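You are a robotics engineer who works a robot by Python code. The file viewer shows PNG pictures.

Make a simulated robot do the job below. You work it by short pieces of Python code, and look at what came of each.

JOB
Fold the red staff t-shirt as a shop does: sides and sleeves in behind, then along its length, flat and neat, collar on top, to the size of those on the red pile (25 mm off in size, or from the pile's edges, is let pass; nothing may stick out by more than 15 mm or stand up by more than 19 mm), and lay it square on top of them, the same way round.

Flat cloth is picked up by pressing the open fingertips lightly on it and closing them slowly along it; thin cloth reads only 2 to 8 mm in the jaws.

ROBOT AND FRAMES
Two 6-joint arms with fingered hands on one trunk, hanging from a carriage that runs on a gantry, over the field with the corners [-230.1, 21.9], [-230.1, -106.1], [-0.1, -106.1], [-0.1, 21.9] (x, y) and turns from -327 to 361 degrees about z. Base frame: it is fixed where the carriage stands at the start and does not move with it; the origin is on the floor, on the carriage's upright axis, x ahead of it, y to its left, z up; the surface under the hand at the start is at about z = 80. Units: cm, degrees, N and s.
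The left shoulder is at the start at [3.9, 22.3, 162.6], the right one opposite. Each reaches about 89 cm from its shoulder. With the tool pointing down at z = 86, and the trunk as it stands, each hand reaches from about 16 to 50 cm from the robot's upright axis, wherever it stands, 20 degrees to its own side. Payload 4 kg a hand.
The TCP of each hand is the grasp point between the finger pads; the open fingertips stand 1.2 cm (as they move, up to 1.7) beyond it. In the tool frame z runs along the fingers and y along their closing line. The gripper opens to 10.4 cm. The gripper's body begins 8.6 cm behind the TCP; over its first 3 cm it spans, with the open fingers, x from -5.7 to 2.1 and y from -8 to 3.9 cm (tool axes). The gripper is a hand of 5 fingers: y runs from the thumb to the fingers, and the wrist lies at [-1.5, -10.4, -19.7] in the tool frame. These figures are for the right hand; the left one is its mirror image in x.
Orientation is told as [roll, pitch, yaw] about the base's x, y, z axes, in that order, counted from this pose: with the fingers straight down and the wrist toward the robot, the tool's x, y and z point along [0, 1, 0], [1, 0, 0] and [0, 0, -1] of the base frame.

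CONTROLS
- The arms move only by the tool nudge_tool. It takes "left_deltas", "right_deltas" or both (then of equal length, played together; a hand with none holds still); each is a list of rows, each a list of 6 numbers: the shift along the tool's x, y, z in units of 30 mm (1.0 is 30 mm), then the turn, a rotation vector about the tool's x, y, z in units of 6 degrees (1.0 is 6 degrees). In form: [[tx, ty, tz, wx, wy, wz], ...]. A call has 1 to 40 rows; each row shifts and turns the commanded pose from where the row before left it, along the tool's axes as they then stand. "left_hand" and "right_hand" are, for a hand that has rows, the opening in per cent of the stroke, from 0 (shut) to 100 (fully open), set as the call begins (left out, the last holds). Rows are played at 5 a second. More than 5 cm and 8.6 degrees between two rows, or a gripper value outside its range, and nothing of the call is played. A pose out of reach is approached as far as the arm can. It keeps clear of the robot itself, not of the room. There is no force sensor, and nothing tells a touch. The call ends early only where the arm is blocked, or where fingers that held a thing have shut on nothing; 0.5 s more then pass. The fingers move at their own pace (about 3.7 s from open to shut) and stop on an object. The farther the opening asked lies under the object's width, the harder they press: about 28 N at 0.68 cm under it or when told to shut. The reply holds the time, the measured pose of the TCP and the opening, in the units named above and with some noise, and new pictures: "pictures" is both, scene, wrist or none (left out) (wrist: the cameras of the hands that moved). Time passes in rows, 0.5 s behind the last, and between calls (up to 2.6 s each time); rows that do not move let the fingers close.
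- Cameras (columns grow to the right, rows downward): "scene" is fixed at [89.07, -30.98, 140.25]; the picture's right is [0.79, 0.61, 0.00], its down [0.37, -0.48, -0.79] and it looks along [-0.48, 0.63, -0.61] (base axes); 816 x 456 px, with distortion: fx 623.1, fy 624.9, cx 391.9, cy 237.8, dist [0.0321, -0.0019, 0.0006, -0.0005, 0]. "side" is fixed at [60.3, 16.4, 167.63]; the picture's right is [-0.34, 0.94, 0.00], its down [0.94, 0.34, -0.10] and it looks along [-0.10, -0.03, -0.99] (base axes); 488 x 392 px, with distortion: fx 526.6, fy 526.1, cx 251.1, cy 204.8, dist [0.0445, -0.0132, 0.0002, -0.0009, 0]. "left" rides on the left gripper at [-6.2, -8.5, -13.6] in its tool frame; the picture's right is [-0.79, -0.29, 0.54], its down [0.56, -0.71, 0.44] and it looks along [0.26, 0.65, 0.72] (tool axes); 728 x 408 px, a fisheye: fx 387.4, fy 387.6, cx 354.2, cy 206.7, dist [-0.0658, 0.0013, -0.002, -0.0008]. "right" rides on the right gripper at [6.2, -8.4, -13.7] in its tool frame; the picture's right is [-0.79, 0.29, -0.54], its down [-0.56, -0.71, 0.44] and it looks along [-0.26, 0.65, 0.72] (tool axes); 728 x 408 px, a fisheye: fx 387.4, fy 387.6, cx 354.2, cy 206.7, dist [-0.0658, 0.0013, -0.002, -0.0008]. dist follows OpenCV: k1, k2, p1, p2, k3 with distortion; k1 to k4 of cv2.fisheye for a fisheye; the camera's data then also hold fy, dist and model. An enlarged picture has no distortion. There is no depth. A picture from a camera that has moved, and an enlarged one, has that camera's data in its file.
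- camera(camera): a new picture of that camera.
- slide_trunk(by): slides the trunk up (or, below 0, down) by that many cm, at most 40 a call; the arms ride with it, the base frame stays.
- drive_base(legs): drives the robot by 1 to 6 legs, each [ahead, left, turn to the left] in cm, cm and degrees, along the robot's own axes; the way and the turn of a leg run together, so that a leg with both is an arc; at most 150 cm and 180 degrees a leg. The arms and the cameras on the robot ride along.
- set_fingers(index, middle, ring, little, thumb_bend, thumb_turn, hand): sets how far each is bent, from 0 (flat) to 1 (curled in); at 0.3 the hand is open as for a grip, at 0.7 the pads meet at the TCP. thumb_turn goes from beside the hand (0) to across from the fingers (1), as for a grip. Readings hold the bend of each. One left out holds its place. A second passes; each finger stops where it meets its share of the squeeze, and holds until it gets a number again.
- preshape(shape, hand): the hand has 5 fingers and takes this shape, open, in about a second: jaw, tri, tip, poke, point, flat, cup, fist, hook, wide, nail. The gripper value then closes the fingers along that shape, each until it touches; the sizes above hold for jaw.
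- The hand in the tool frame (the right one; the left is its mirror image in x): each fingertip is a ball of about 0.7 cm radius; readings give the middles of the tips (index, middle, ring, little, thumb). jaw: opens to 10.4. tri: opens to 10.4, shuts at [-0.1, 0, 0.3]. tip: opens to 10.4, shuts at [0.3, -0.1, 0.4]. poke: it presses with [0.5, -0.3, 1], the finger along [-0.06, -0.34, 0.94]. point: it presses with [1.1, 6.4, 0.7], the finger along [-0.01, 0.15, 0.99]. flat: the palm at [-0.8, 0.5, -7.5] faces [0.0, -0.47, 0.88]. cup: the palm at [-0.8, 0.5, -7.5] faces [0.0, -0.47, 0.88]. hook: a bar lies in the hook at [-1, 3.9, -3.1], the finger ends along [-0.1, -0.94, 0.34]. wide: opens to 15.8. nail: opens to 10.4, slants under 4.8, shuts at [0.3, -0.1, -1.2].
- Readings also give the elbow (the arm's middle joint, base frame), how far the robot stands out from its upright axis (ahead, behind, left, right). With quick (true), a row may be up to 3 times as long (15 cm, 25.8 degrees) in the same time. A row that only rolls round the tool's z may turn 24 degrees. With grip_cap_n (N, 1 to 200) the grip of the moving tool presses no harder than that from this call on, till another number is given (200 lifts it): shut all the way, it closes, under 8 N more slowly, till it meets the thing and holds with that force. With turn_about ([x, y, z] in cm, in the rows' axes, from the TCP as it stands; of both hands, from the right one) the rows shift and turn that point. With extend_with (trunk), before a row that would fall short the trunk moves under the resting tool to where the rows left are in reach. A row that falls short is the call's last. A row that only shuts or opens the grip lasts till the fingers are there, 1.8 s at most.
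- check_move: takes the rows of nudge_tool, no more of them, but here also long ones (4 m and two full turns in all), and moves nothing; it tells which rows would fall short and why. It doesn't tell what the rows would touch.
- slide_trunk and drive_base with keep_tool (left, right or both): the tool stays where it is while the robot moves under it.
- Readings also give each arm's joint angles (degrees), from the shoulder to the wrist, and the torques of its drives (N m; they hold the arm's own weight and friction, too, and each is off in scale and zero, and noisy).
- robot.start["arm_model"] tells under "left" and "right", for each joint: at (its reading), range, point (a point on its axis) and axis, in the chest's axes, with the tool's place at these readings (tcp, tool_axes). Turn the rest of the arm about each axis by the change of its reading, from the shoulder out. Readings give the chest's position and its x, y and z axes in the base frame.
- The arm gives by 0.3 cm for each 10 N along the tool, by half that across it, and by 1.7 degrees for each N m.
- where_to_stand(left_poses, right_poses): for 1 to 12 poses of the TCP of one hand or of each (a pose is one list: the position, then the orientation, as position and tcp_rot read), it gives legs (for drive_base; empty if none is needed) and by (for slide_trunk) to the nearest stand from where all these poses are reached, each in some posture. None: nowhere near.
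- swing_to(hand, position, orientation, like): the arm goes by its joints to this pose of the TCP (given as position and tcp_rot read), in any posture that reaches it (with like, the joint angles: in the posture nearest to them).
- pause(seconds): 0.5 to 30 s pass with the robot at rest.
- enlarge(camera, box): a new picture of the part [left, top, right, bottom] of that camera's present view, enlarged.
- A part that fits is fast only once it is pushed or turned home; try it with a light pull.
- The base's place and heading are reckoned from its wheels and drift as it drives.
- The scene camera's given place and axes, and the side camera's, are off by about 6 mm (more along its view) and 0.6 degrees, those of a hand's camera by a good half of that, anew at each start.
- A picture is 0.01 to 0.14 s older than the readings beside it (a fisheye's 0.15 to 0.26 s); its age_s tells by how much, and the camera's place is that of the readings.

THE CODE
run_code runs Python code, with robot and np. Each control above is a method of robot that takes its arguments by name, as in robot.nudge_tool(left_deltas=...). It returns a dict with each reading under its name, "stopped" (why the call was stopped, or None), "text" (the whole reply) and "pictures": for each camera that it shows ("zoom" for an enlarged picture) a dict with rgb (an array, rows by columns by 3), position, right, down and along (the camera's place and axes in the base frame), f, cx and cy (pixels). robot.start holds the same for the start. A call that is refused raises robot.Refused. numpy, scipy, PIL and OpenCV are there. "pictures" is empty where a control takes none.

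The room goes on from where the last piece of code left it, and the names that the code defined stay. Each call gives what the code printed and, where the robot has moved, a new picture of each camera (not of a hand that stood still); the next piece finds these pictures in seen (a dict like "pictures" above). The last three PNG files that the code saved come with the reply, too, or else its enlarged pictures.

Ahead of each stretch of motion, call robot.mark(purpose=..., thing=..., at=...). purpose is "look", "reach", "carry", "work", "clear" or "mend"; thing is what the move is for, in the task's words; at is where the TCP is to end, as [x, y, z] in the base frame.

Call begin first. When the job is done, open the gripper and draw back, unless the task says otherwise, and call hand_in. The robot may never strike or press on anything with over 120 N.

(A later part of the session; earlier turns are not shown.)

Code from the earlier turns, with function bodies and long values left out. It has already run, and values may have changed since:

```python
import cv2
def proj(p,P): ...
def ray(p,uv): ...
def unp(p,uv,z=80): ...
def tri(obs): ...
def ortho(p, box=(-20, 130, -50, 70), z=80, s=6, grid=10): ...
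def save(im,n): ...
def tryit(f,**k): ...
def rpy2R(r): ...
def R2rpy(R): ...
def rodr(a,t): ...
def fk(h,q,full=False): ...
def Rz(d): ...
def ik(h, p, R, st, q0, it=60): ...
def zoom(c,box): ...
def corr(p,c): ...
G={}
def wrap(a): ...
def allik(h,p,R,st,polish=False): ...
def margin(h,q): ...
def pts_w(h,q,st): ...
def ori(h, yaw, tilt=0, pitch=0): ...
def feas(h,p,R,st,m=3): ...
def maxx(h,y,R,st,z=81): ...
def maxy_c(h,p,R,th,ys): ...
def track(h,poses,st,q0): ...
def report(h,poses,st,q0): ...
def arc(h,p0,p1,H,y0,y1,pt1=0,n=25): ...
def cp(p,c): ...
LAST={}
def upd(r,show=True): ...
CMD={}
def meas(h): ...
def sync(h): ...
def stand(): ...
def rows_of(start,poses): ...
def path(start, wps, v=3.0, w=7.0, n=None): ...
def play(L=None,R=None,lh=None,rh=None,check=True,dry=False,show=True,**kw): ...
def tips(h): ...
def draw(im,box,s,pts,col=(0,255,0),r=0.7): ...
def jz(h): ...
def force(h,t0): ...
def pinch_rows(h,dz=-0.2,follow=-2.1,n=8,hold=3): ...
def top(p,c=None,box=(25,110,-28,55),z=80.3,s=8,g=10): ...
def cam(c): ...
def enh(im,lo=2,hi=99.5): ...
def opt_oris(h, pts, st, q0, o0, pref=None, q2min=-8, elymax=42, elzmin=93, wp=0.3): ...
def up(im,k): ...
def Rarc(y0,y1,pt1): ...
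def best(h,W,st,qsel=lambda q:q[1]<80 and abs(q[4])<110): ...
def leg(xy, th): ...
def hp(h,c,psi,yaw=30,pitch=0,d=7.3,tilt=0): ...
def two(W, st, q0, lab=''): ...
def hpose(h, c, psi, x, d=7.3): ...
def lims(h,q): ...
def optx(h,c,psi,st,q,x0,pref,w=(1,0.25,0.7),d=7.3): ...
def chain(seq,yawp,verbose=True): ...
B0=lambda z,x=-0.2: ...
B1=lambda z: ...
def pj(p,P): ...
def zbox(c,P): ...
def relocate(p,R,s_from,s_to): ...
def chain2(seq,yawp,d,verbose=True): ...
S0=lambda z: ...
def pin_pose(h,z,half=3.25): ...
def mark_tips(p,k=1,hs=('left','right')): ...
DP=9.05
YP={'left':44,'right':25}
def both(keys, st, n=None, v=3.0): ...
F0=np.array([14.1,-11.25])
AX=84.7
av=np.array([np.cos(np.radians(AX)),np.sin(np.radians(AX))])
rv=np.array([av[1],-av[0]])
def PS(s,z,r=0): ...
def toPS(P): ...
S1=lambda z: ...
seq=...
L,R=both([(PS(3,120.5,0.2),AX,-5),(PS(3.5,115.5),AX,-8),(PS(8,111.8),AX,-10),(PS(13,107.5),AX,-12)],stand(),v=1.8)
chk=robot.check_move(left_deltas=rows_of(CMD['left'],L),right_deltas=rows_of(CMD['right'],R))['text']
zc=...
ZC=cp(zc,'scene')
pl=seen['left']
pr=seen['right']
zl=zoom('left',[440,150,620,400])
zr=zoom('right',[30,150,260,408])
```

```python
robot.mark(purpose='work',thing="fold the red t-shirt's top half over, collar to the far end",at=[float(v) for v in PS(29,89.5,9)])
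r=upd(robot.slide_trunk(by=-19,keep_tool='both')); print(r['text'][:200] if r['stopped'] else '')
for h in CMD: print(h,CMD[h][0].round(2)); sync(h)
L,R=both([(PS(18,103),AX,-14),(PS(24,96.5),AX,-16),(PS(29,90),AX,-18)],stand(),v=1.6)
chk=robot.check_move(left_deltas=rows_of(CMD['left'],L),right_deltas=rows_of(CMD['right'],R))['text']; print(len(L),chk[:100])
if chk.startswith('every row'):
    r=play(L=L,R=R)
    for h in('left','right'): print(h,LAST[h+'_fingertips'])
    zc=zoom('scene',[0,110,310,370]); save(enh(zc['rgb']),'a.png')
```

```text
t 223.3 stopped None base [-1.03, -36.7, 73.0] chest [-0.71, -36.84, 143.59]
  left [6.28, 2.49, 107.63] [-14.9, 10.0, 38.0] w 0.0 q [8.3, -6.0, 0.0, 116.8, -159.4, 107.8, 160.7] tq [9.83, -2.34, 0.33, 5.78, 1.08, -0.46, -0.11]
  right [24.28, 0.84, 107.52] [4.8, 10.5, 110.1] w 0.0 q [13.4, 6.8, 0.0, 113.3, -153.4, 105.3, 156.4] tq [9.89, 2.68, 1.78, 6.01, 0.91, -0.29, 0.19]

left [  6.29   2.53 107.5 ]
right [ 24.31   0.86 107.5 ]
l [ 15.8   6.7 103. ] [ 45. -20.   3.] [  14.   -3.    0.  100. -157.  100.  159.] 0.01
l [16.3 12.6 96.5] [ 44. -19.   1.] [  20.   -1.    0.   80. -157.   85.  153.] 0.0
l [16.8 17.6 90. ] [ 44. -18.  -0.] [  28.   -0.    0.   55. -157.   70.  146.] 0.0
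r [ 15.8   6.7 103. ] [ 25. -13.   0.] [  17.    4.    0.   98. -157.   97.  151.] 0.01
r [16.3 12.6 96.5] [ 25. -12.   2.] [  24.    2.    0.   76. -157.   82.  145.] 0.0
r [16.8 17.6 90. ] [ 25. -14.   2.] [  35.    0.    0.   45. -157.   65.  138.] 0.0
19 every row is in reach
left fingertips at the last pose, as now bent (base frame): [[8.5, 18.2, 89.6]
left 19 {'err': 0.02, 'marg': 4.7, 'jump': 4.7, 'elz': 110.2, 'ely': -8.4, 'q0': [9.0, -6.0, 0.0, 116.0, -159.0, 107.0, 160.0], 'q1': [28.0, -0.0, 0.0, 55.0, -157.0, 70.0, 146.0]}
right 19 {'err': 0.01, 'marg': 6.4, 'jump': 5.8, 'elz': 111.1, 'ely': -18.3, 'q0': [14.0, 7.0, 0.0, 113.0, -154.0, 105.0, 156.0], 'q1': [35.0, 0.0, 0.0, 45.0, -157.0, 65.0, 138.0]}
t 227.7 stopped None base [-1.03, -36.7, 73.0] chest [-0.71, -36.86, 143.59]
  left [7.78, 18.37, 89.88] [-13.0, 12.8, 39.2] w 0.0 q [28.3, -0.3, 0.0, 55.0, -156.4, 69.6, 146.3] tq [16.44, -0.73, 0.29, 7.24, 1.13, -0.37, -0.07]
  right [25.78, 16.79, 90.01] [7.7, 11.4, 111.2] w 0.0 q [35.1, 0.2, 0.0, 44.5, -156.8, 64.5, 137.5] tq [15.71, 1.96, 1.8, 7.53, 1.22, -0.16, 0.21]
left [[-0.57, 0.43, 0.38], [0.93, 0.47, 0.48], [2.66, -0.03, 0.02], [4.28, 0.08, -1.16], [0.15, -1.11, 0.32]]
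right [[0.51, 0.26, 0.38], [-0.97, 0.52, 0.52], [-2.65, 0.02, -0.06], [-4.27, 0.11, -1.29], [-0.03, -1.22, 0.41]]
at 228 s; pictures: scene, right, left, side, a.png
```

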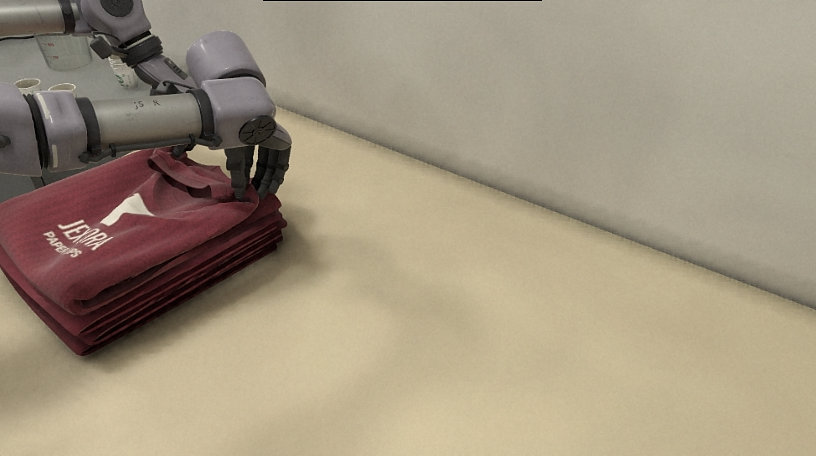

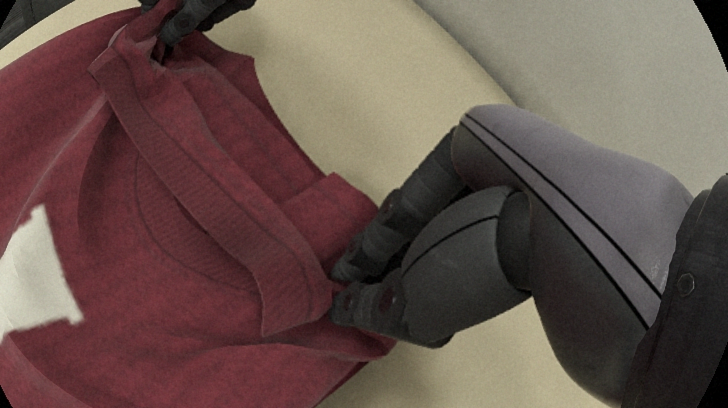

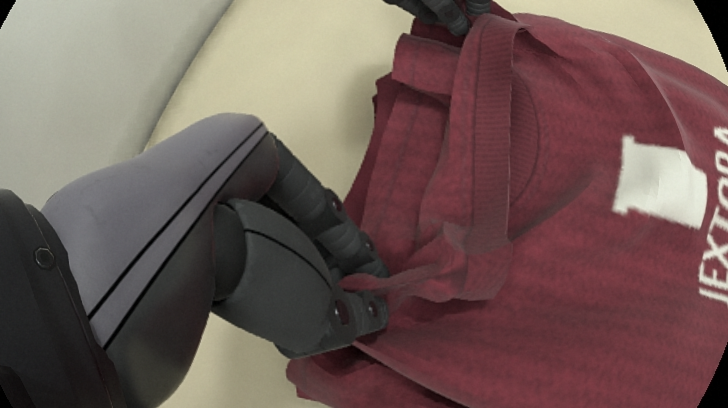

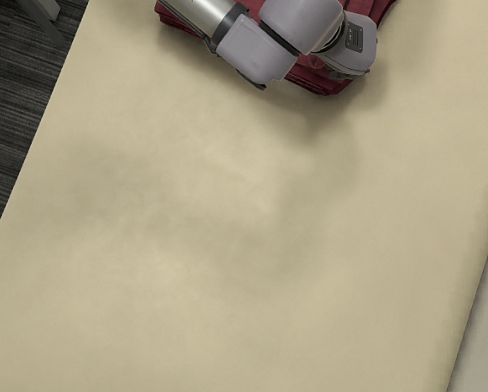

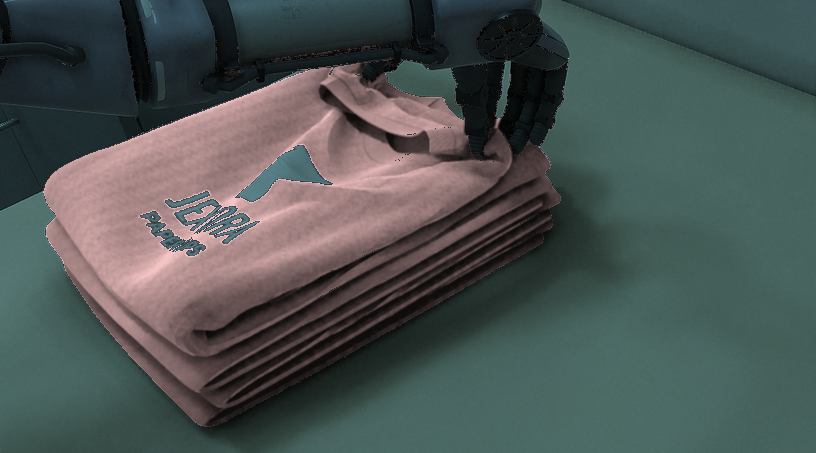

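```python
ZC=cp(zc,'scene'); pl=cam('left'); pr=cam('right')
for nm,obs in (('cup TL',[(pl,(615,212)),(pr,(43,205)),(ZC,(302,145))]),('cup TR',[(pl,(625,137)),(pr,(83,321)),(ZC,(333,183))]),('cup BL',[(pl,(703,228)),(ZC,(237,196))]),('J top',[(pl,(702,298)),(ZC,(166,196))]),('A',[(pl,(718,135)),(ZC,(258,224))]),
   ('collar tip R',[(pr,(263,335)),(pl,(524,27))]),('collar tip L',[(pr,(92,70)),(pl,(497,298)),(ZC,(322,88))]),('hem flap R',[(pr,(333,172)),(pl,(398,38))]),('pile collar tip L',[(pr,(252,57)),(ZC,(443,98))])):
    X,e=tri(obs); print(nm,toPS(X),np.round(e,2))
for z in (86,87,88): print(z,'fold corner R',toPS(unp(ZC,(186,352),z)),'fold corner L',toPS(unp(ZC,(45,188),z)),'fold mid',toPS(unp(ZC,(110,283),z)))
print('pile corners',toPS(unp(ZC,(48,226),84.8)),toPS(unp(ZC,(205,385),84.8)))
zl=zoom('left',[330,0,728,408]); zr=zoom('right',[0,0,400,408]); save(enh(zl['rgb']),'a.png'); save(enh(zr['rgb']),'b.png')
z3=zoom('scene',[20,230,190,360]); save(enh(z3['rgb']),'c.png')
```

```text
cup TL [18.2 -2.3 89.2] [0.18 0.28 0.14]
cup TR [17.4  3.2 88.2] [0.15 0.21 0.09]
cup BL [11.2 -0.9 88.3] [0.05 0.05]
J top [ 8.6 -5.  87.3] [1.35 1.35]
A [10.   5.3 89.4] [0.11 0.11]
collar tip R [24.5  8.4 89.9] [0. 0.]
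collar tip L [23.3 -7.8 90.1] [0.35 0.41 0.06]
hem flap R [31.3  4.4 91. ] [0.13 0.13]
pile collar tip L [35.8 -8.5 83.5] [0.39 0.39]
86 fold corner R [ 0.9 10.6 86. ] fold corner L [  1.9 -17.2  86. ] fold mid [ 0.4 -0.8 86. ]
87 fold corner R [ 0.6 11.8 87. ] fold corner L [  1.6 -15.5  87. ] fold mid [ 0.2  0.6 87. ]
88 fold corner R [ 0.4 13.1 88. ] fold corner L [  1.3 -13.8  88. ] fold mid [-0.1  2.1 88. ]
pile corners [  0.3 -13.6  84.8] [ 0.6 13.3 84.8]
at 234 s; pictures: a.png, b.png, c.png
```

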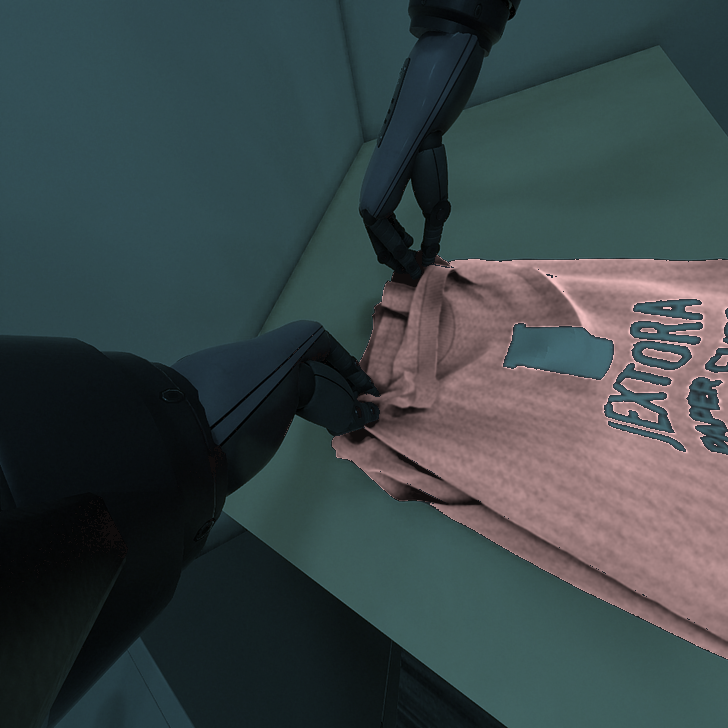

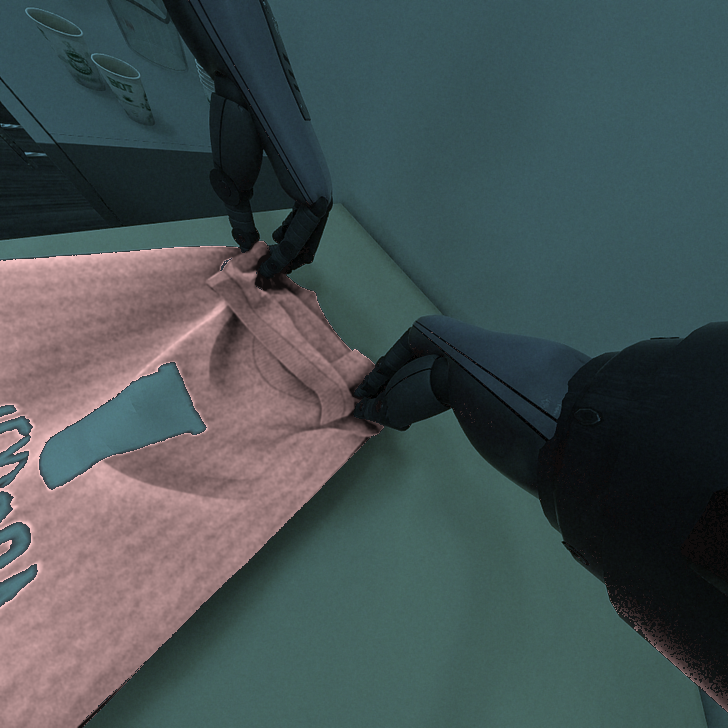

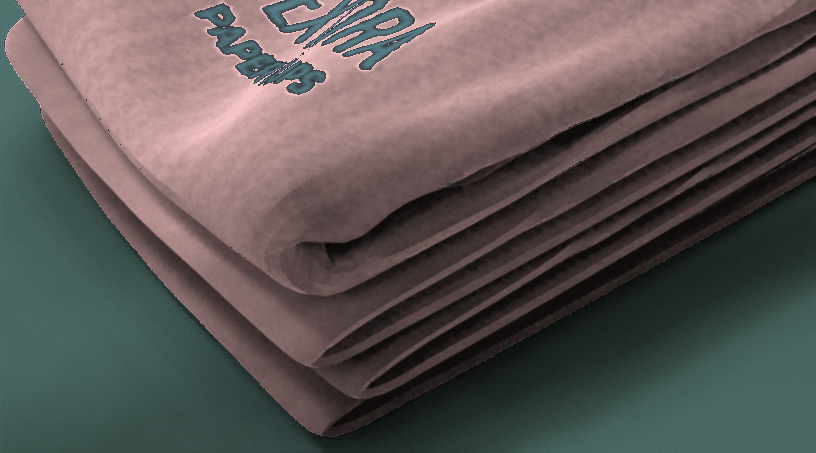

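```python
def tipw(h,pose,t): return pose[0]+pose[1]@np.array(t,float)
W={}
for h in('left','right'):
    th=tips(h)[4]; print(h,'thumb',toPS(th))
    sg=G[h]['sg']; Rn=ori(h,AX-sg*YP[h],0,3.0)
    th2=th+[0,0,-0.3]
    pn=th2-Rn@np.array([0,-2.55,0.38]); W[h]=(pn,Rn); print(toPS(pn))
L=[CMD['left']]+path(CMD['left'],[W['left']],n=7); R=[CMD['right']]+path(CMD['right'],[W['right']],n=7)
chk=robot.check_move(left_deltas=rows_of(CMD['left'],L),right_deltas=rows_of(CMD['right'],R))['text']; print(len(L),chk[:100])
if chk.startswith('every row'):
    robot.mark(purpose='clear',thing="let go of the red t-shirt's shoulders",at=[float(v) for v in R[-1][0]])
    r=play(L=L,R=R,lh=36,rh=36)
    for h in('left','right'): print(h,[toPS(t).tolist() for t in tips(h)])
    zc=zoom('scene',[120,110,310,250]); save(enh(zc['rgb']),'a.png')
```

```text
left thumb [28.2 -9.9 89.8]
[30.  -8.2 90. ]
right thumb [27.8  9.6 89.8]
[30.1  8.5 90.1]
8 every row is in reach
left fingertips at the last pose, as now bent (base frame): [[9.5, 19.2, 89.6]
left 8 {'err': 0.01, 'marg': 6.4, 'jump': 3.6, 'elz': 111.6, 'ely': -8.4, 'q0': [28.0, -0.0, 0.0, 55.0, -157.0, 70.0, 146.0], 'q1': [17.0, -2.0, 0.0, 69.0, -157.0, 53.0, 139.0]}
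right 8 {'err': 0.01, 'marg': 7.0, 'jump': 2.9, 'elz': 113.6, 'ely': -18.3, 'q0': [35.0, 0.0, 0.0, 44.0, -157.0, 65.0, 138.0], 'q1': [25.0, 0.0, 0.0, 57.0, -151.0, 52.0, 131.0]}
t 240.7 stopped None base [-1.03, -36.7, 73.0] chest [-0.71, -36.83, 143.59]
  left [8.84, 19.32, 89.96] [-0.1, -3.1, 40.7] w 3.58 q [16.8, -2.2, 0.0, 69.3, -157.2, 53.2, 139.5] tq [13.51, -2.16, 0.35, 7.38, 1.28, -0.49, -0.03]
  right [25.31, 18.0, 90.07] [0.3, -3.0, 109.9] w 3.65 q [25.0, 0.1, 0.0, 56.5, -150.1, 51.8, 130.6] tq [14.41, 1.35, 1.75, 7.32, 1.18, -0.23, 0.26]
left [[31.2, -5.6, 89.8], [32.5, -7.0, 89.7], [33.8, -8.3, 90.1], [35.2, -9.8, 91.2], [28.1, -9.9, 89.6]]
right [[32.2, 6.6, 89.8], [33.0, 8.2, 89.8], [33.7, 10.0, 90.2], [34.7, 11.8, 91.3], [27.8, 9.6, 89.7]]
at 241 s; pictures: scene, right, left, side, a.png
```

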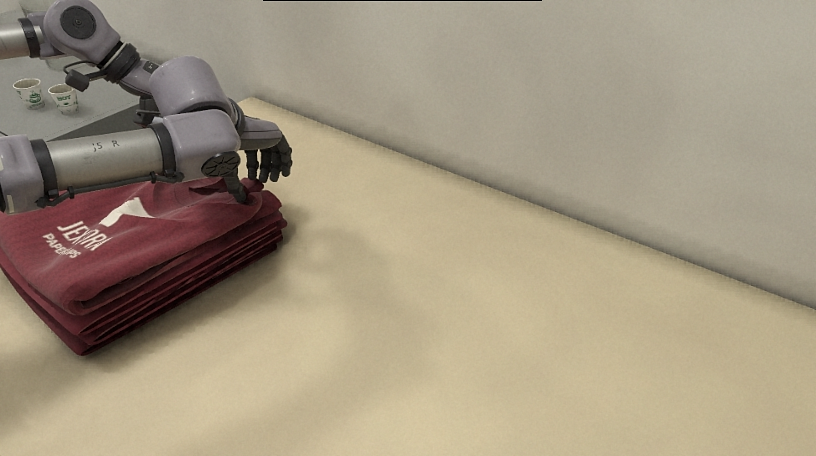

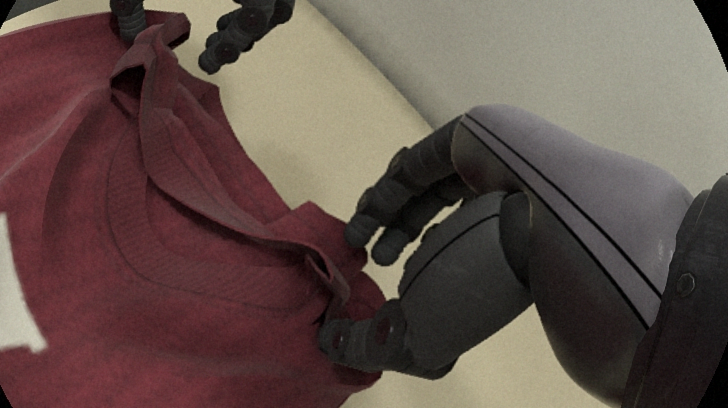

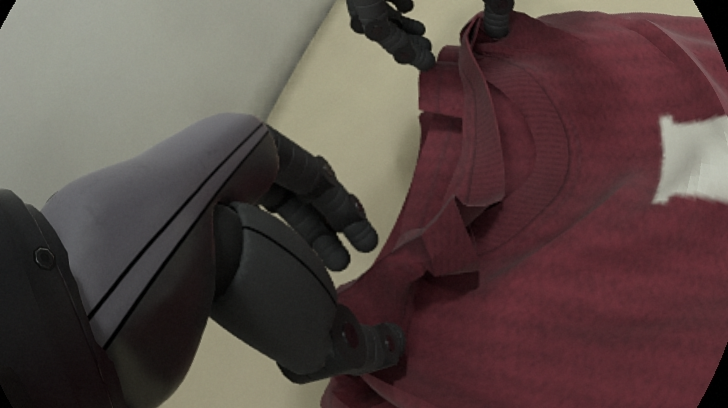

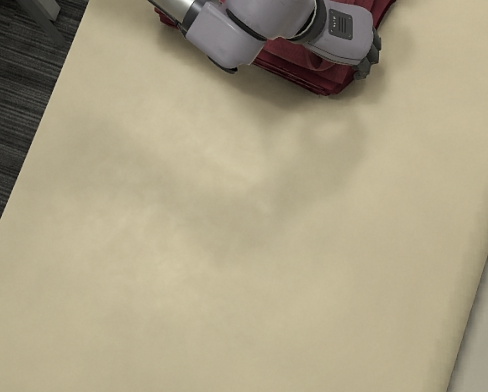

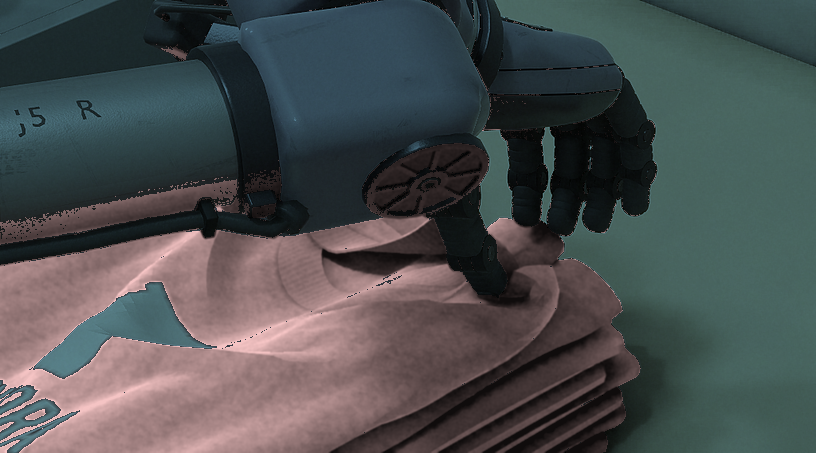

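```python
zl=zoom('left',[320,0,620,408]); zr=zoom('right',[70,0,420,408]); 
zl1=zoom('left',[330,170,570,408]); zl2=zoom('left',[410,0,600,170]); zr1=zoom('right',[220,180,440,408]); zr2=zoom('right',[70,0,270,190])
save(np.hstack([enh(zl1['rgb']),enh(zr2['rgb'])]),'a.png'); save(np.hstack([enh(zr1['rgb']),enh(zl2['rgb'])]),'b.png')
print(zl1['rgb'].shape)
```

```text
(728, 728, 3)
at 241 s; pictures: a.png, b.png
```

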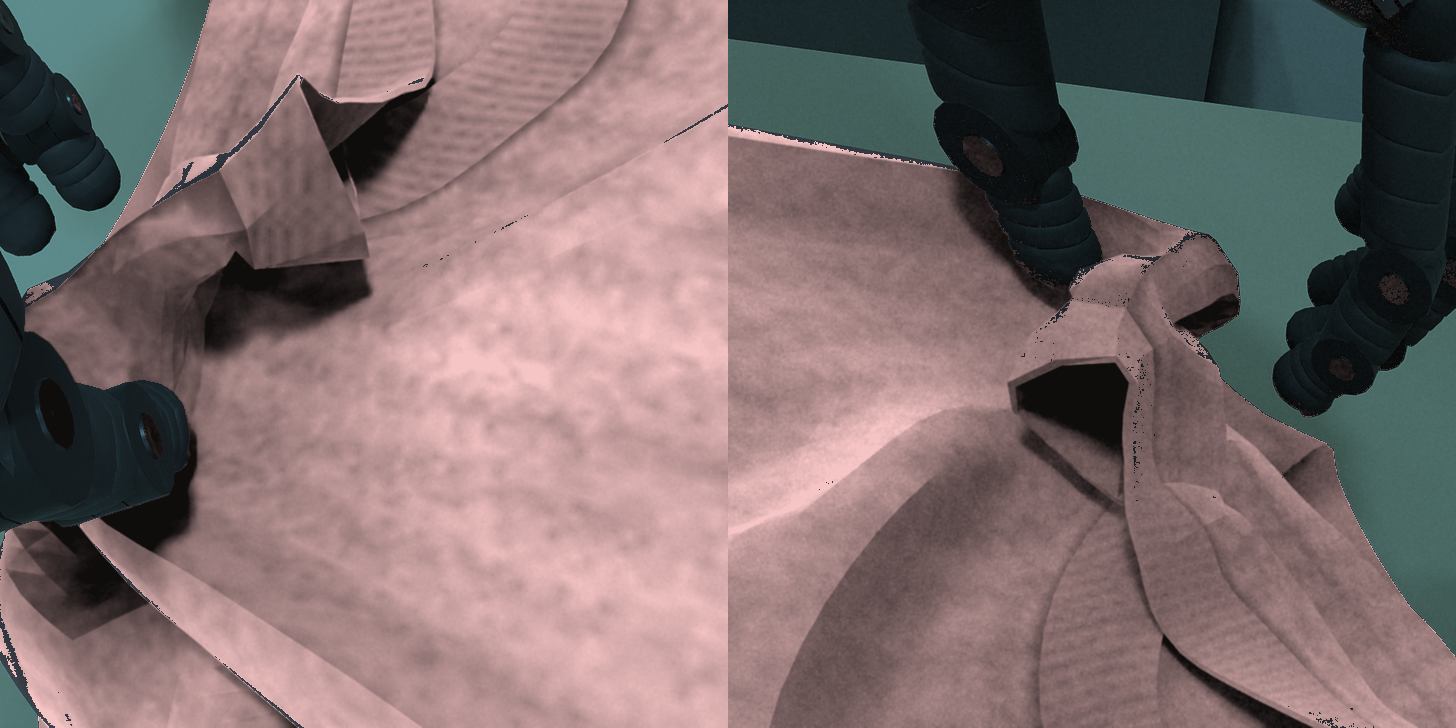

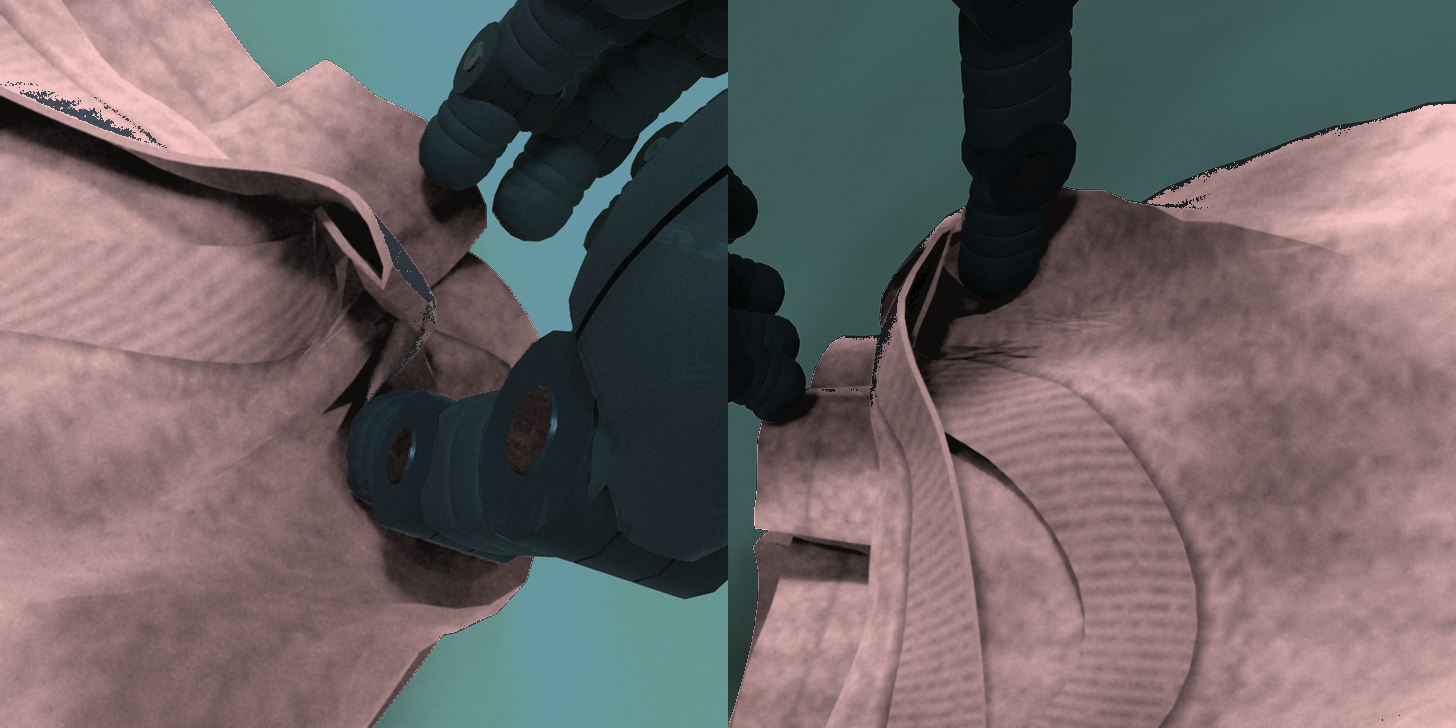

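```python
for nm,obs in (('tip R',[(zr1,(385,285)),(zl2,(222,228))]),('tip L',[(zl1,(368,260)),(zr2,(283,384))]),('band peak L',[(zl1,(299,77)),(zr2,(395,364))]),('seam/band L',[(zl1,(221,168)),(zr2,(398,303))]),
  ('hem flap R',[(zr1,(325,61)),(zl2,(28,528))]),('front neck',[(seen['right'],(107,200)),(seen['left'],(569,150))]),('cup TL',[(seen['left'],(655,202)),(seen['right'],(4,212))]),('cup TR',[(seen['left'],(662,117)),(seen['right'],(45,350))])):
    X,e=tri(obs); print(nm,toPS(X),np.round(e,2))
for z in (87,88,89,90): print(z,'L corner',toPS(unp(zr2,(480,235),z)),'R corner',toPS(unp(zr1,(525,590),z)),'L hem',toPS(unp(seen['left'],(322,400),z)))
```

```text
tip R [27.8  7.7 91.5] [0.32 0.32]
tip L [25.2 -6.2 89.6] [0.4 0.4]
band peak L [26.  -4.2 91.9] [0.34 0.34]
seam/band L [26.9 -5.8 91.7] [0.37 0.37]
hem flap R [32.8  3.8 87.7] [0.36 0.36]
front neck [22.6 -0.1 89.3] [0.41 0.41]
cup TL [18.1 -2.1 88.9] [0.15 0.15]
cup TR [17.4  3.4 87.8] [0.06 0.06]
87 L corner [ 34.6 -14.1  87. ] R corner [30.1 13.8 87. ] L hem [ 31.3 -14.2  87. ]
88 L corner [ 33.7 -12.8  88. ] R corner [29.5 13.3 88. ] L hem [ 30.6 -14.   88. ]
89 L corner [ 32.7 -11.5  89. ] R corner [28.8 12.9 89. ] L hem [ 29.8 -13.7  89. ]
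90 L corner [ 31.8 -10.2  90. ] R corner [28.1 12.5 90. ] L hem [ 29.  -13.4  90. ]
at 241 s; pictures: none, as the robot has not moved
```

```python
def at_tip(h,P,R,i=4): return (np.asarray(P,float)-R@np.array(LAST[h+'_fingertips'][i]),R)
RL=ori('left',AX-44,0,5); RR=ori('right',AX+24,0,5)
L=path(CMD['left'],[at_tip('left',PS(30.2,89.85,-8.8),RL),at_tip('left',PS(34,89.85,-8.4),RL)],n=9)
R=path(CMD['right'],[at_tip('right',PS(30.2,89.9,9.3),RR),at_tip('right',PS(33.8,89.9,9.0),RR)],n=9)
chk=robot.check_move(left_deltas=rows_of(CMD['left'],L),right_deltas=rows_of(CMD['right'],R))['text']; print(len(L),chk[:100])
if chk.startswith('every row'):
    robot.mark(purpose='work',thing="lay the red t-shirt's collar flat",at=[float(v) for v in R[-1][0]])
    r=play(L=L,R=R)
    for h in('left','right'): print(h,[toPS(t).tolist() for t in tips(h)])
    zc=zoom('scene',[120,110,310,250]); save(enh(zc['rgb']),'a.png')
```

```text
9 every row is in reach
left fingertips at the last pose, as now bent (base frame): [[13.4, 26.1, 90.1
left 9 {'err': 0.02, 'marg': 6.8, 'jump': 3.1, 'elz': 111.7, 'ely': -8.8, 'q0': [17.0, -2.0, 0.0, 69.0, -157.0, 53.0, 139.0], 'q1': [28.0, -2.0, 0.0, 51.0, -153.0, 46.0, 135.0]}
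right 9 {'err': 0.02, 'marg': 13.7, 'jump': 4.2, 'elz': 113.7, 'ely': -16.8, 'q0': [25.0, 0.0, 0.0, 56.0, -150.0, 51.0, 131.0], 'q1': [38.0, -2.0, 0.0, 34.0, -146.0, 41.0, 125.0]}
t 243.2 stopped None base [-1.03, -36.7, 73.0] chest [-0.72, -36.84, 143.59]
  left [10.88, 25.02, 90.16] [-0.2, -4.9, 40.7] w 3.58 q [28.2, -2.0, 0.0, 50.9, -152.9, 45.5, 134.9] tq [16.66, -1.56, 0.3, 7.54, 1.17, -0.56, -0.04]
  right [25.32, 24.12, 90.45] [0.1, -5.1, 108.9] w 3.65 q [38.2, -1.7, 0.0, 33.1, -145.5, 40.5, 124.3] tq [16.83, 0.84, 1.93, 7.06, 1.2, -0.33, 0.19]
left [[37.1, -4.1, 90.1], [38.4, -5.5, 90.0], [39.7, -6.8, 90.3], [41.0, -8.3, 91.5], [34.0, -8.4, 89.7]]
right [[38.3, 6.1, 90.3], [39.1, 7.7, 90.3], [39.8, 9.5, 90.7], [40.7, 11.4, 91.8], [33.9, 9.0, 89.9]]
at 243 s; pictures: scene, right, left, side, a.png
```

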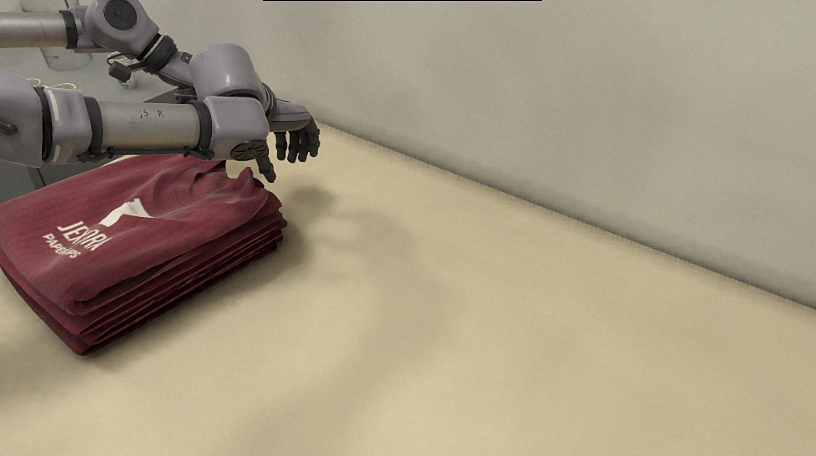

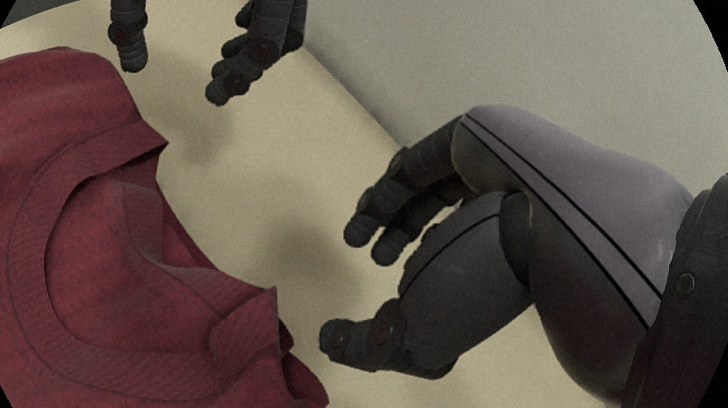

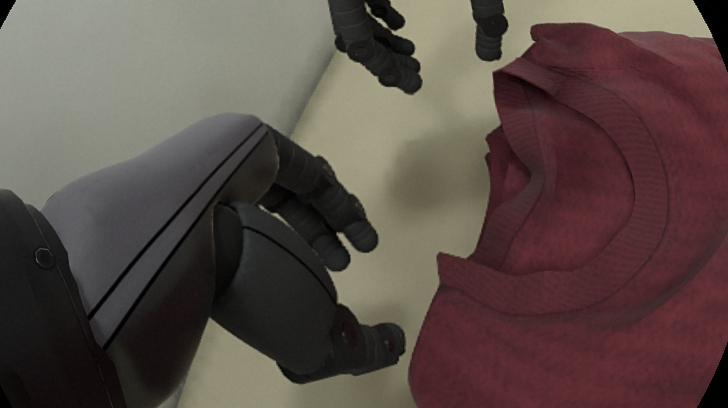

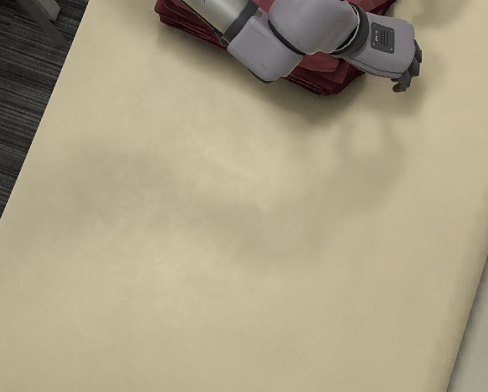

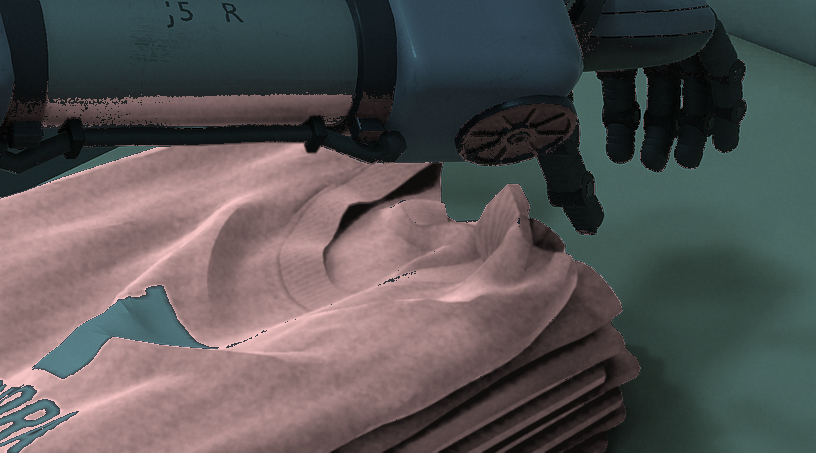

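```python
print(LAST['time'])
pl=cam('left'); pr=cam('right')
zl=zoom('left',[400,0,728,408]); zr=zoom('right',[0,30,340,408])
save(np.hstack([enh(zl['rgb']),enh(zr['rgb'])]),'a.png')
for nm,obs in (('tip R',[(pr,(277,287)),(pl,(494,71))]),('tip L',[(pr,(167,144)),(pl,(439,254))]),('back neck hump',[(pr,(162,265)),(pl,(528,177))]),('front neck',[(pr,(8,260)),(pl,(668,200))])):
    X,e=tri(obs); print(nm,toPS(X),np.round(e,2))
for z in (87,88,89): print(z,'L shoulder',toPS(unp(pr,(95,52),z)),toPS(unp(pl,(409,380),z)),'R shoulder',toPS(unp(pl,(532,25),z)))
```

```text
243.2
tip R [32.8  6.  90.4] [0.29 0.29]
tip L [34.3 -3.5 87.4] [0.22 0.22]
back neck hump [31.1  1.9 86.3] [0.08 0.08]
front neck [23.6 -0.6 89.5] [0.39 0.39]
87 L shoulder [ 33.3 -12.8  87. ] [33.2 -9.8 87. ] R shoulder [32.4 14.8 87. ]
88 L shoulder [ 32.8 -11.6  88. ] [32.6 -9.7 88. ] R shoulder [31.9 13.4 88. ]
89 L shoulder [ 32.3 -10.5  89. ] [32.1 -9.6 89. ] R shoulder [31.4 11.9 89. ]
at 243 s; pictures: a.png
```

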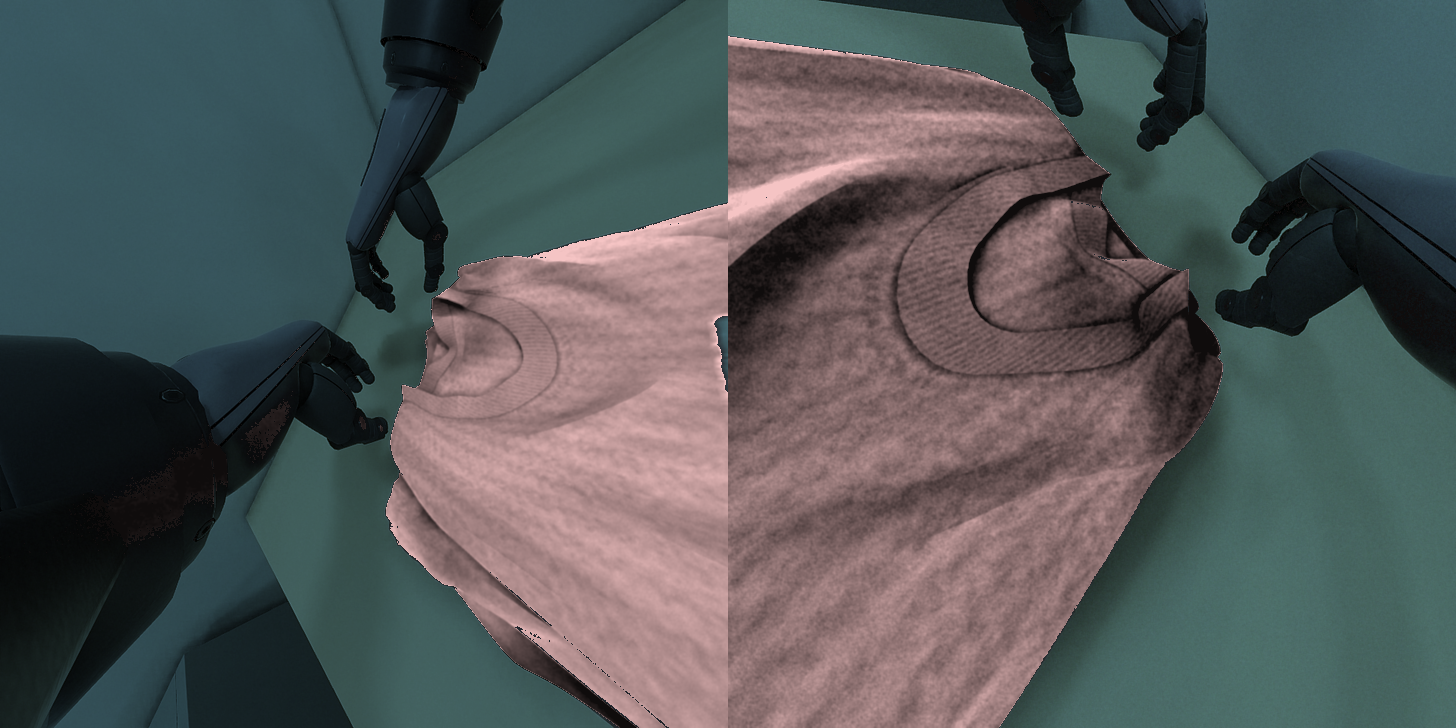

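```python
def grid(s0=-4,s1=39,r0=-18,r1=18,k=10):
    ss=s1-np.arange(int((s1-s0)*k))/k; rr=r0+np.arange(int((r1-r0)*k))/k
    Rr,Ss=np.meshgrid(rr,ss); return Ss,Rr
def warp(p,Ss,Rr,Z,img=None):
    XY=F0+Ss[...,None]*av+Rr[...,None]*rv
    uv,ok=proj(p,np.concatenate([XY,np.broadcast_to(Z,Ss.shape)[...,None]],-1))
    img=p['rgb'] if img is None else img; H,W=img.shape[:2]
    ok=ok&(uv[...,0]>0)&(uv[...,0]<W-1)&(uv[...,1]>0)&(uv[...,1]<H-1); uv[~ok]=-10
    return cv2.remap(np.ascontiguousarray(img),uv[...,0].astype('f4'),uv[...,1].astype('f4'),cv2.INTER_LINEAR),ok
def gridlines(im,s1,r0,k,g=5):
    im=im.copy(); ov=im.copy(); H,W=im.shape[:2]
    for r in range(int(np.ceil(r0/g)*g),int(r0+W/k)+1,g):
        c=int(round((r-r0)*k)); cv2.line(ov,(c,0),(c,H),(0,255,255),1); cv2.putText(im,str(r),(c+2,11),0,.4,(0,255,255),1); cv2.putText(ov,str(r),(c+2,11),0,.4,(0,255,255),1)
    for s in range(int(np.ceil((s1-H/k)/g)*g),int(s1)+1,g):
        c=int(round((s1-s)*k)); cv2.line(ov,(0,c),(W,c),(0,255,255),1); cv2.putText(im,str(s),(2,c-2),0,.4,(0,255,255),1); cv2.putText(ov,str(s),(2,c-2),0,.4,(0,255,255),1)
    return cv2.addWeighted(im,.75,ov,.25,0)
def psview(p,z,k=18,box=(-4,39,-18,18)):
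    Ss,Rr=grid(*box,k); return gridlines(warp(p,Ss,Rr,z,enh(p['rgb']))[0],box[1],box[2],k)
tl=[zoom('left',b) for b in ([400,170,600,408],[440,0,640,200],[560,60,728,300])]
tr=[zoom('right',b) for b in ([0,30,200,230],[0,200,200,408],[150,200,340,408])]
save(np.hstack([psview(zl,88.5,box=(10,39,-18,18)),psview(zr,88.5,box=(10,39,-18,18))]),'a.png')
save(np.hstack([enh(tl[0]['rgb']),enh(tl[1]['rgb'])]),'b.png')
```

```text
at 243 s; pictures: a.png, b.png
```

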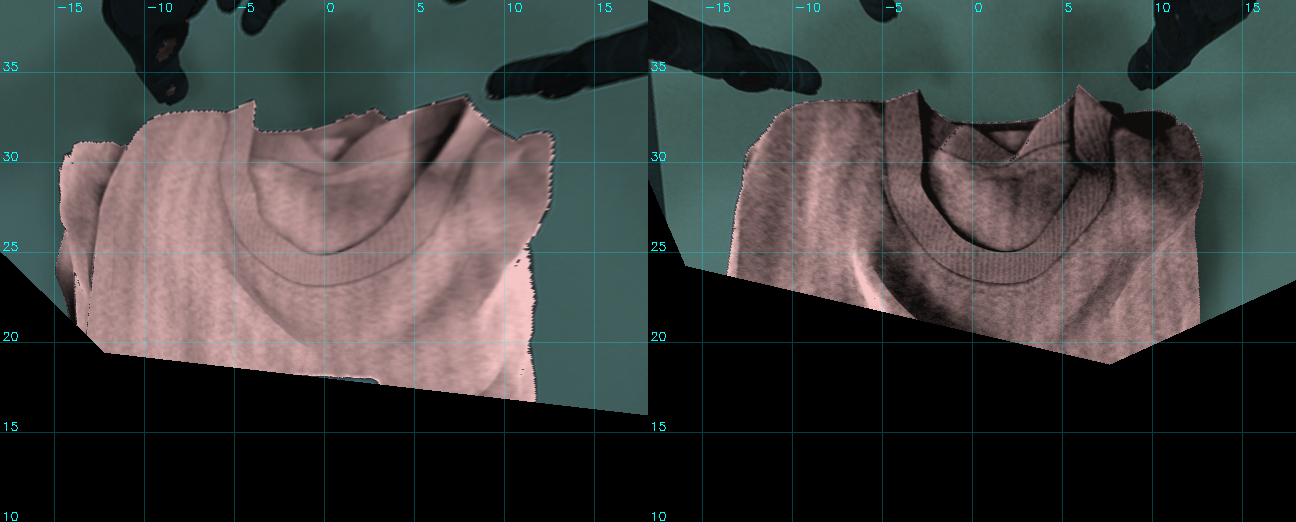

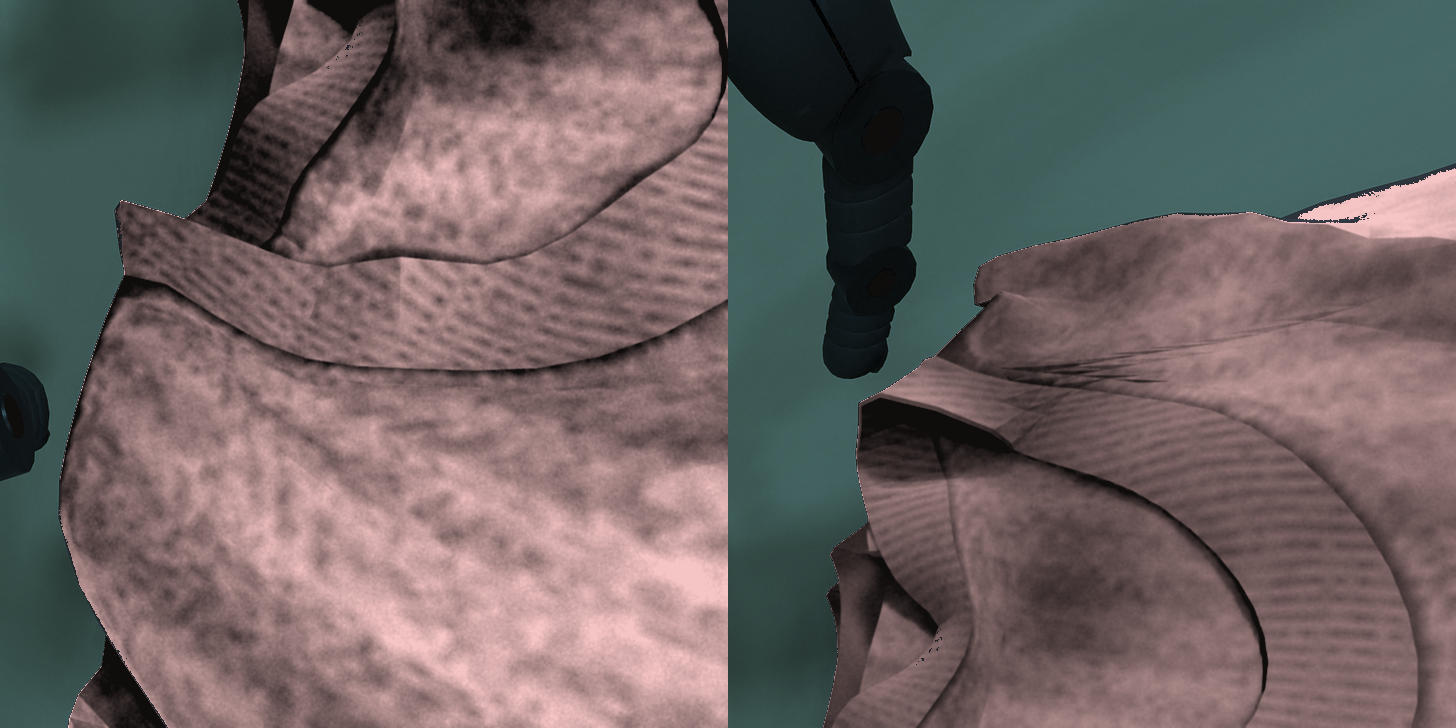

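```python
L,R=both([(PS(35.5,95),AX,3),(PS(23,107),AX,-6)],stand(),v=2.5)
chk=robot.check_move(left_deltas=rows_of(CMD['left'],L),right_deltas=rows_of(CMD['right'],R))['text']; print(len(L),chk[:100])
if chk.startswith('every row'):
    robot.mark(purpose='clear',thing="draw back above the folded red t-shirt",at=[float(v) for v in R[-1][0]])
    r=play(L=L,R=R)
    zc=zoom('scene',[0,130,310,370]); save(enh(zc['rgb']),'a.png')
```

```text
l [17.4 24.1 95. ] [44.  2.  1.] [  26.   -0.    0.   65. -157.   59.  141.] 0.0
l [ 16.2  11.7 107. ] [ 45. -14.   3.] [  21.   -2.    0.   99. -157.   99.  158.] 0.01
r [17.4 24.1 95. ] [25.  3.  0.] [  35.   -1.    0.   50. -154.   54.  133.] 0.0
r [ 16.2  11.7 107. ] [25. -6.  0.] [  23.    3.    0.   96. -157.   93.  150.] 0.0
13 every row is in reach
left fingertips at the last pose, as now bent (base frame): [[9.7, 13.4, 106.4
left 13 {'err': 0.02, 'marg': 7.0, 'jump': 5.2, 'elz': 112.5, 'ely': -8.7, 'q0': [28.0, -2.0, 0.0, 53.0, -154.0, 47.0, 136.0], 'q1': [21.0, -2.0, 0.0, 99.0, -157.0, 98.0, 158.0]}
right 13 {'err': 0.0, 'marg': 6.1, 'jump': 6.3, 'elz': 113.2, 'ely': -17.0, 'q0': [37.0, -1.0, 0.0, 36.0, -147.0, 42.0, 126.0], 'q1': [23.0, 3.0, 0.0, 96.0, -157.0, 93.0, 150.0]}
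t 246.2 stopped None base [-1.03, -36.7, 73.0] chest [-0.71, -36.83, 143.59]
  left [7.2, 12.47, 106.92] [-11.8, 7.6, 39.0] w 3.58 q [20.4, -1.3, 0.0, 98.8, -156.8, 98.1, 158.6] tq [14.56, -1.11, 0.31, 6.2, 1.21, -0.42, -0.09]
  right [25.28, 10.84, 106.99] [2.6, 4.7, 109.9] w 3.65 q [23.0, 2.7, 0.0, 96.1, -156.8, 93.1, 150.2] tq [12.88, 2.71, 1.8, 7.07, 1.17, -0.28, 0.25]
at 246 s; pictures: scene, right, left, side, a.png
```

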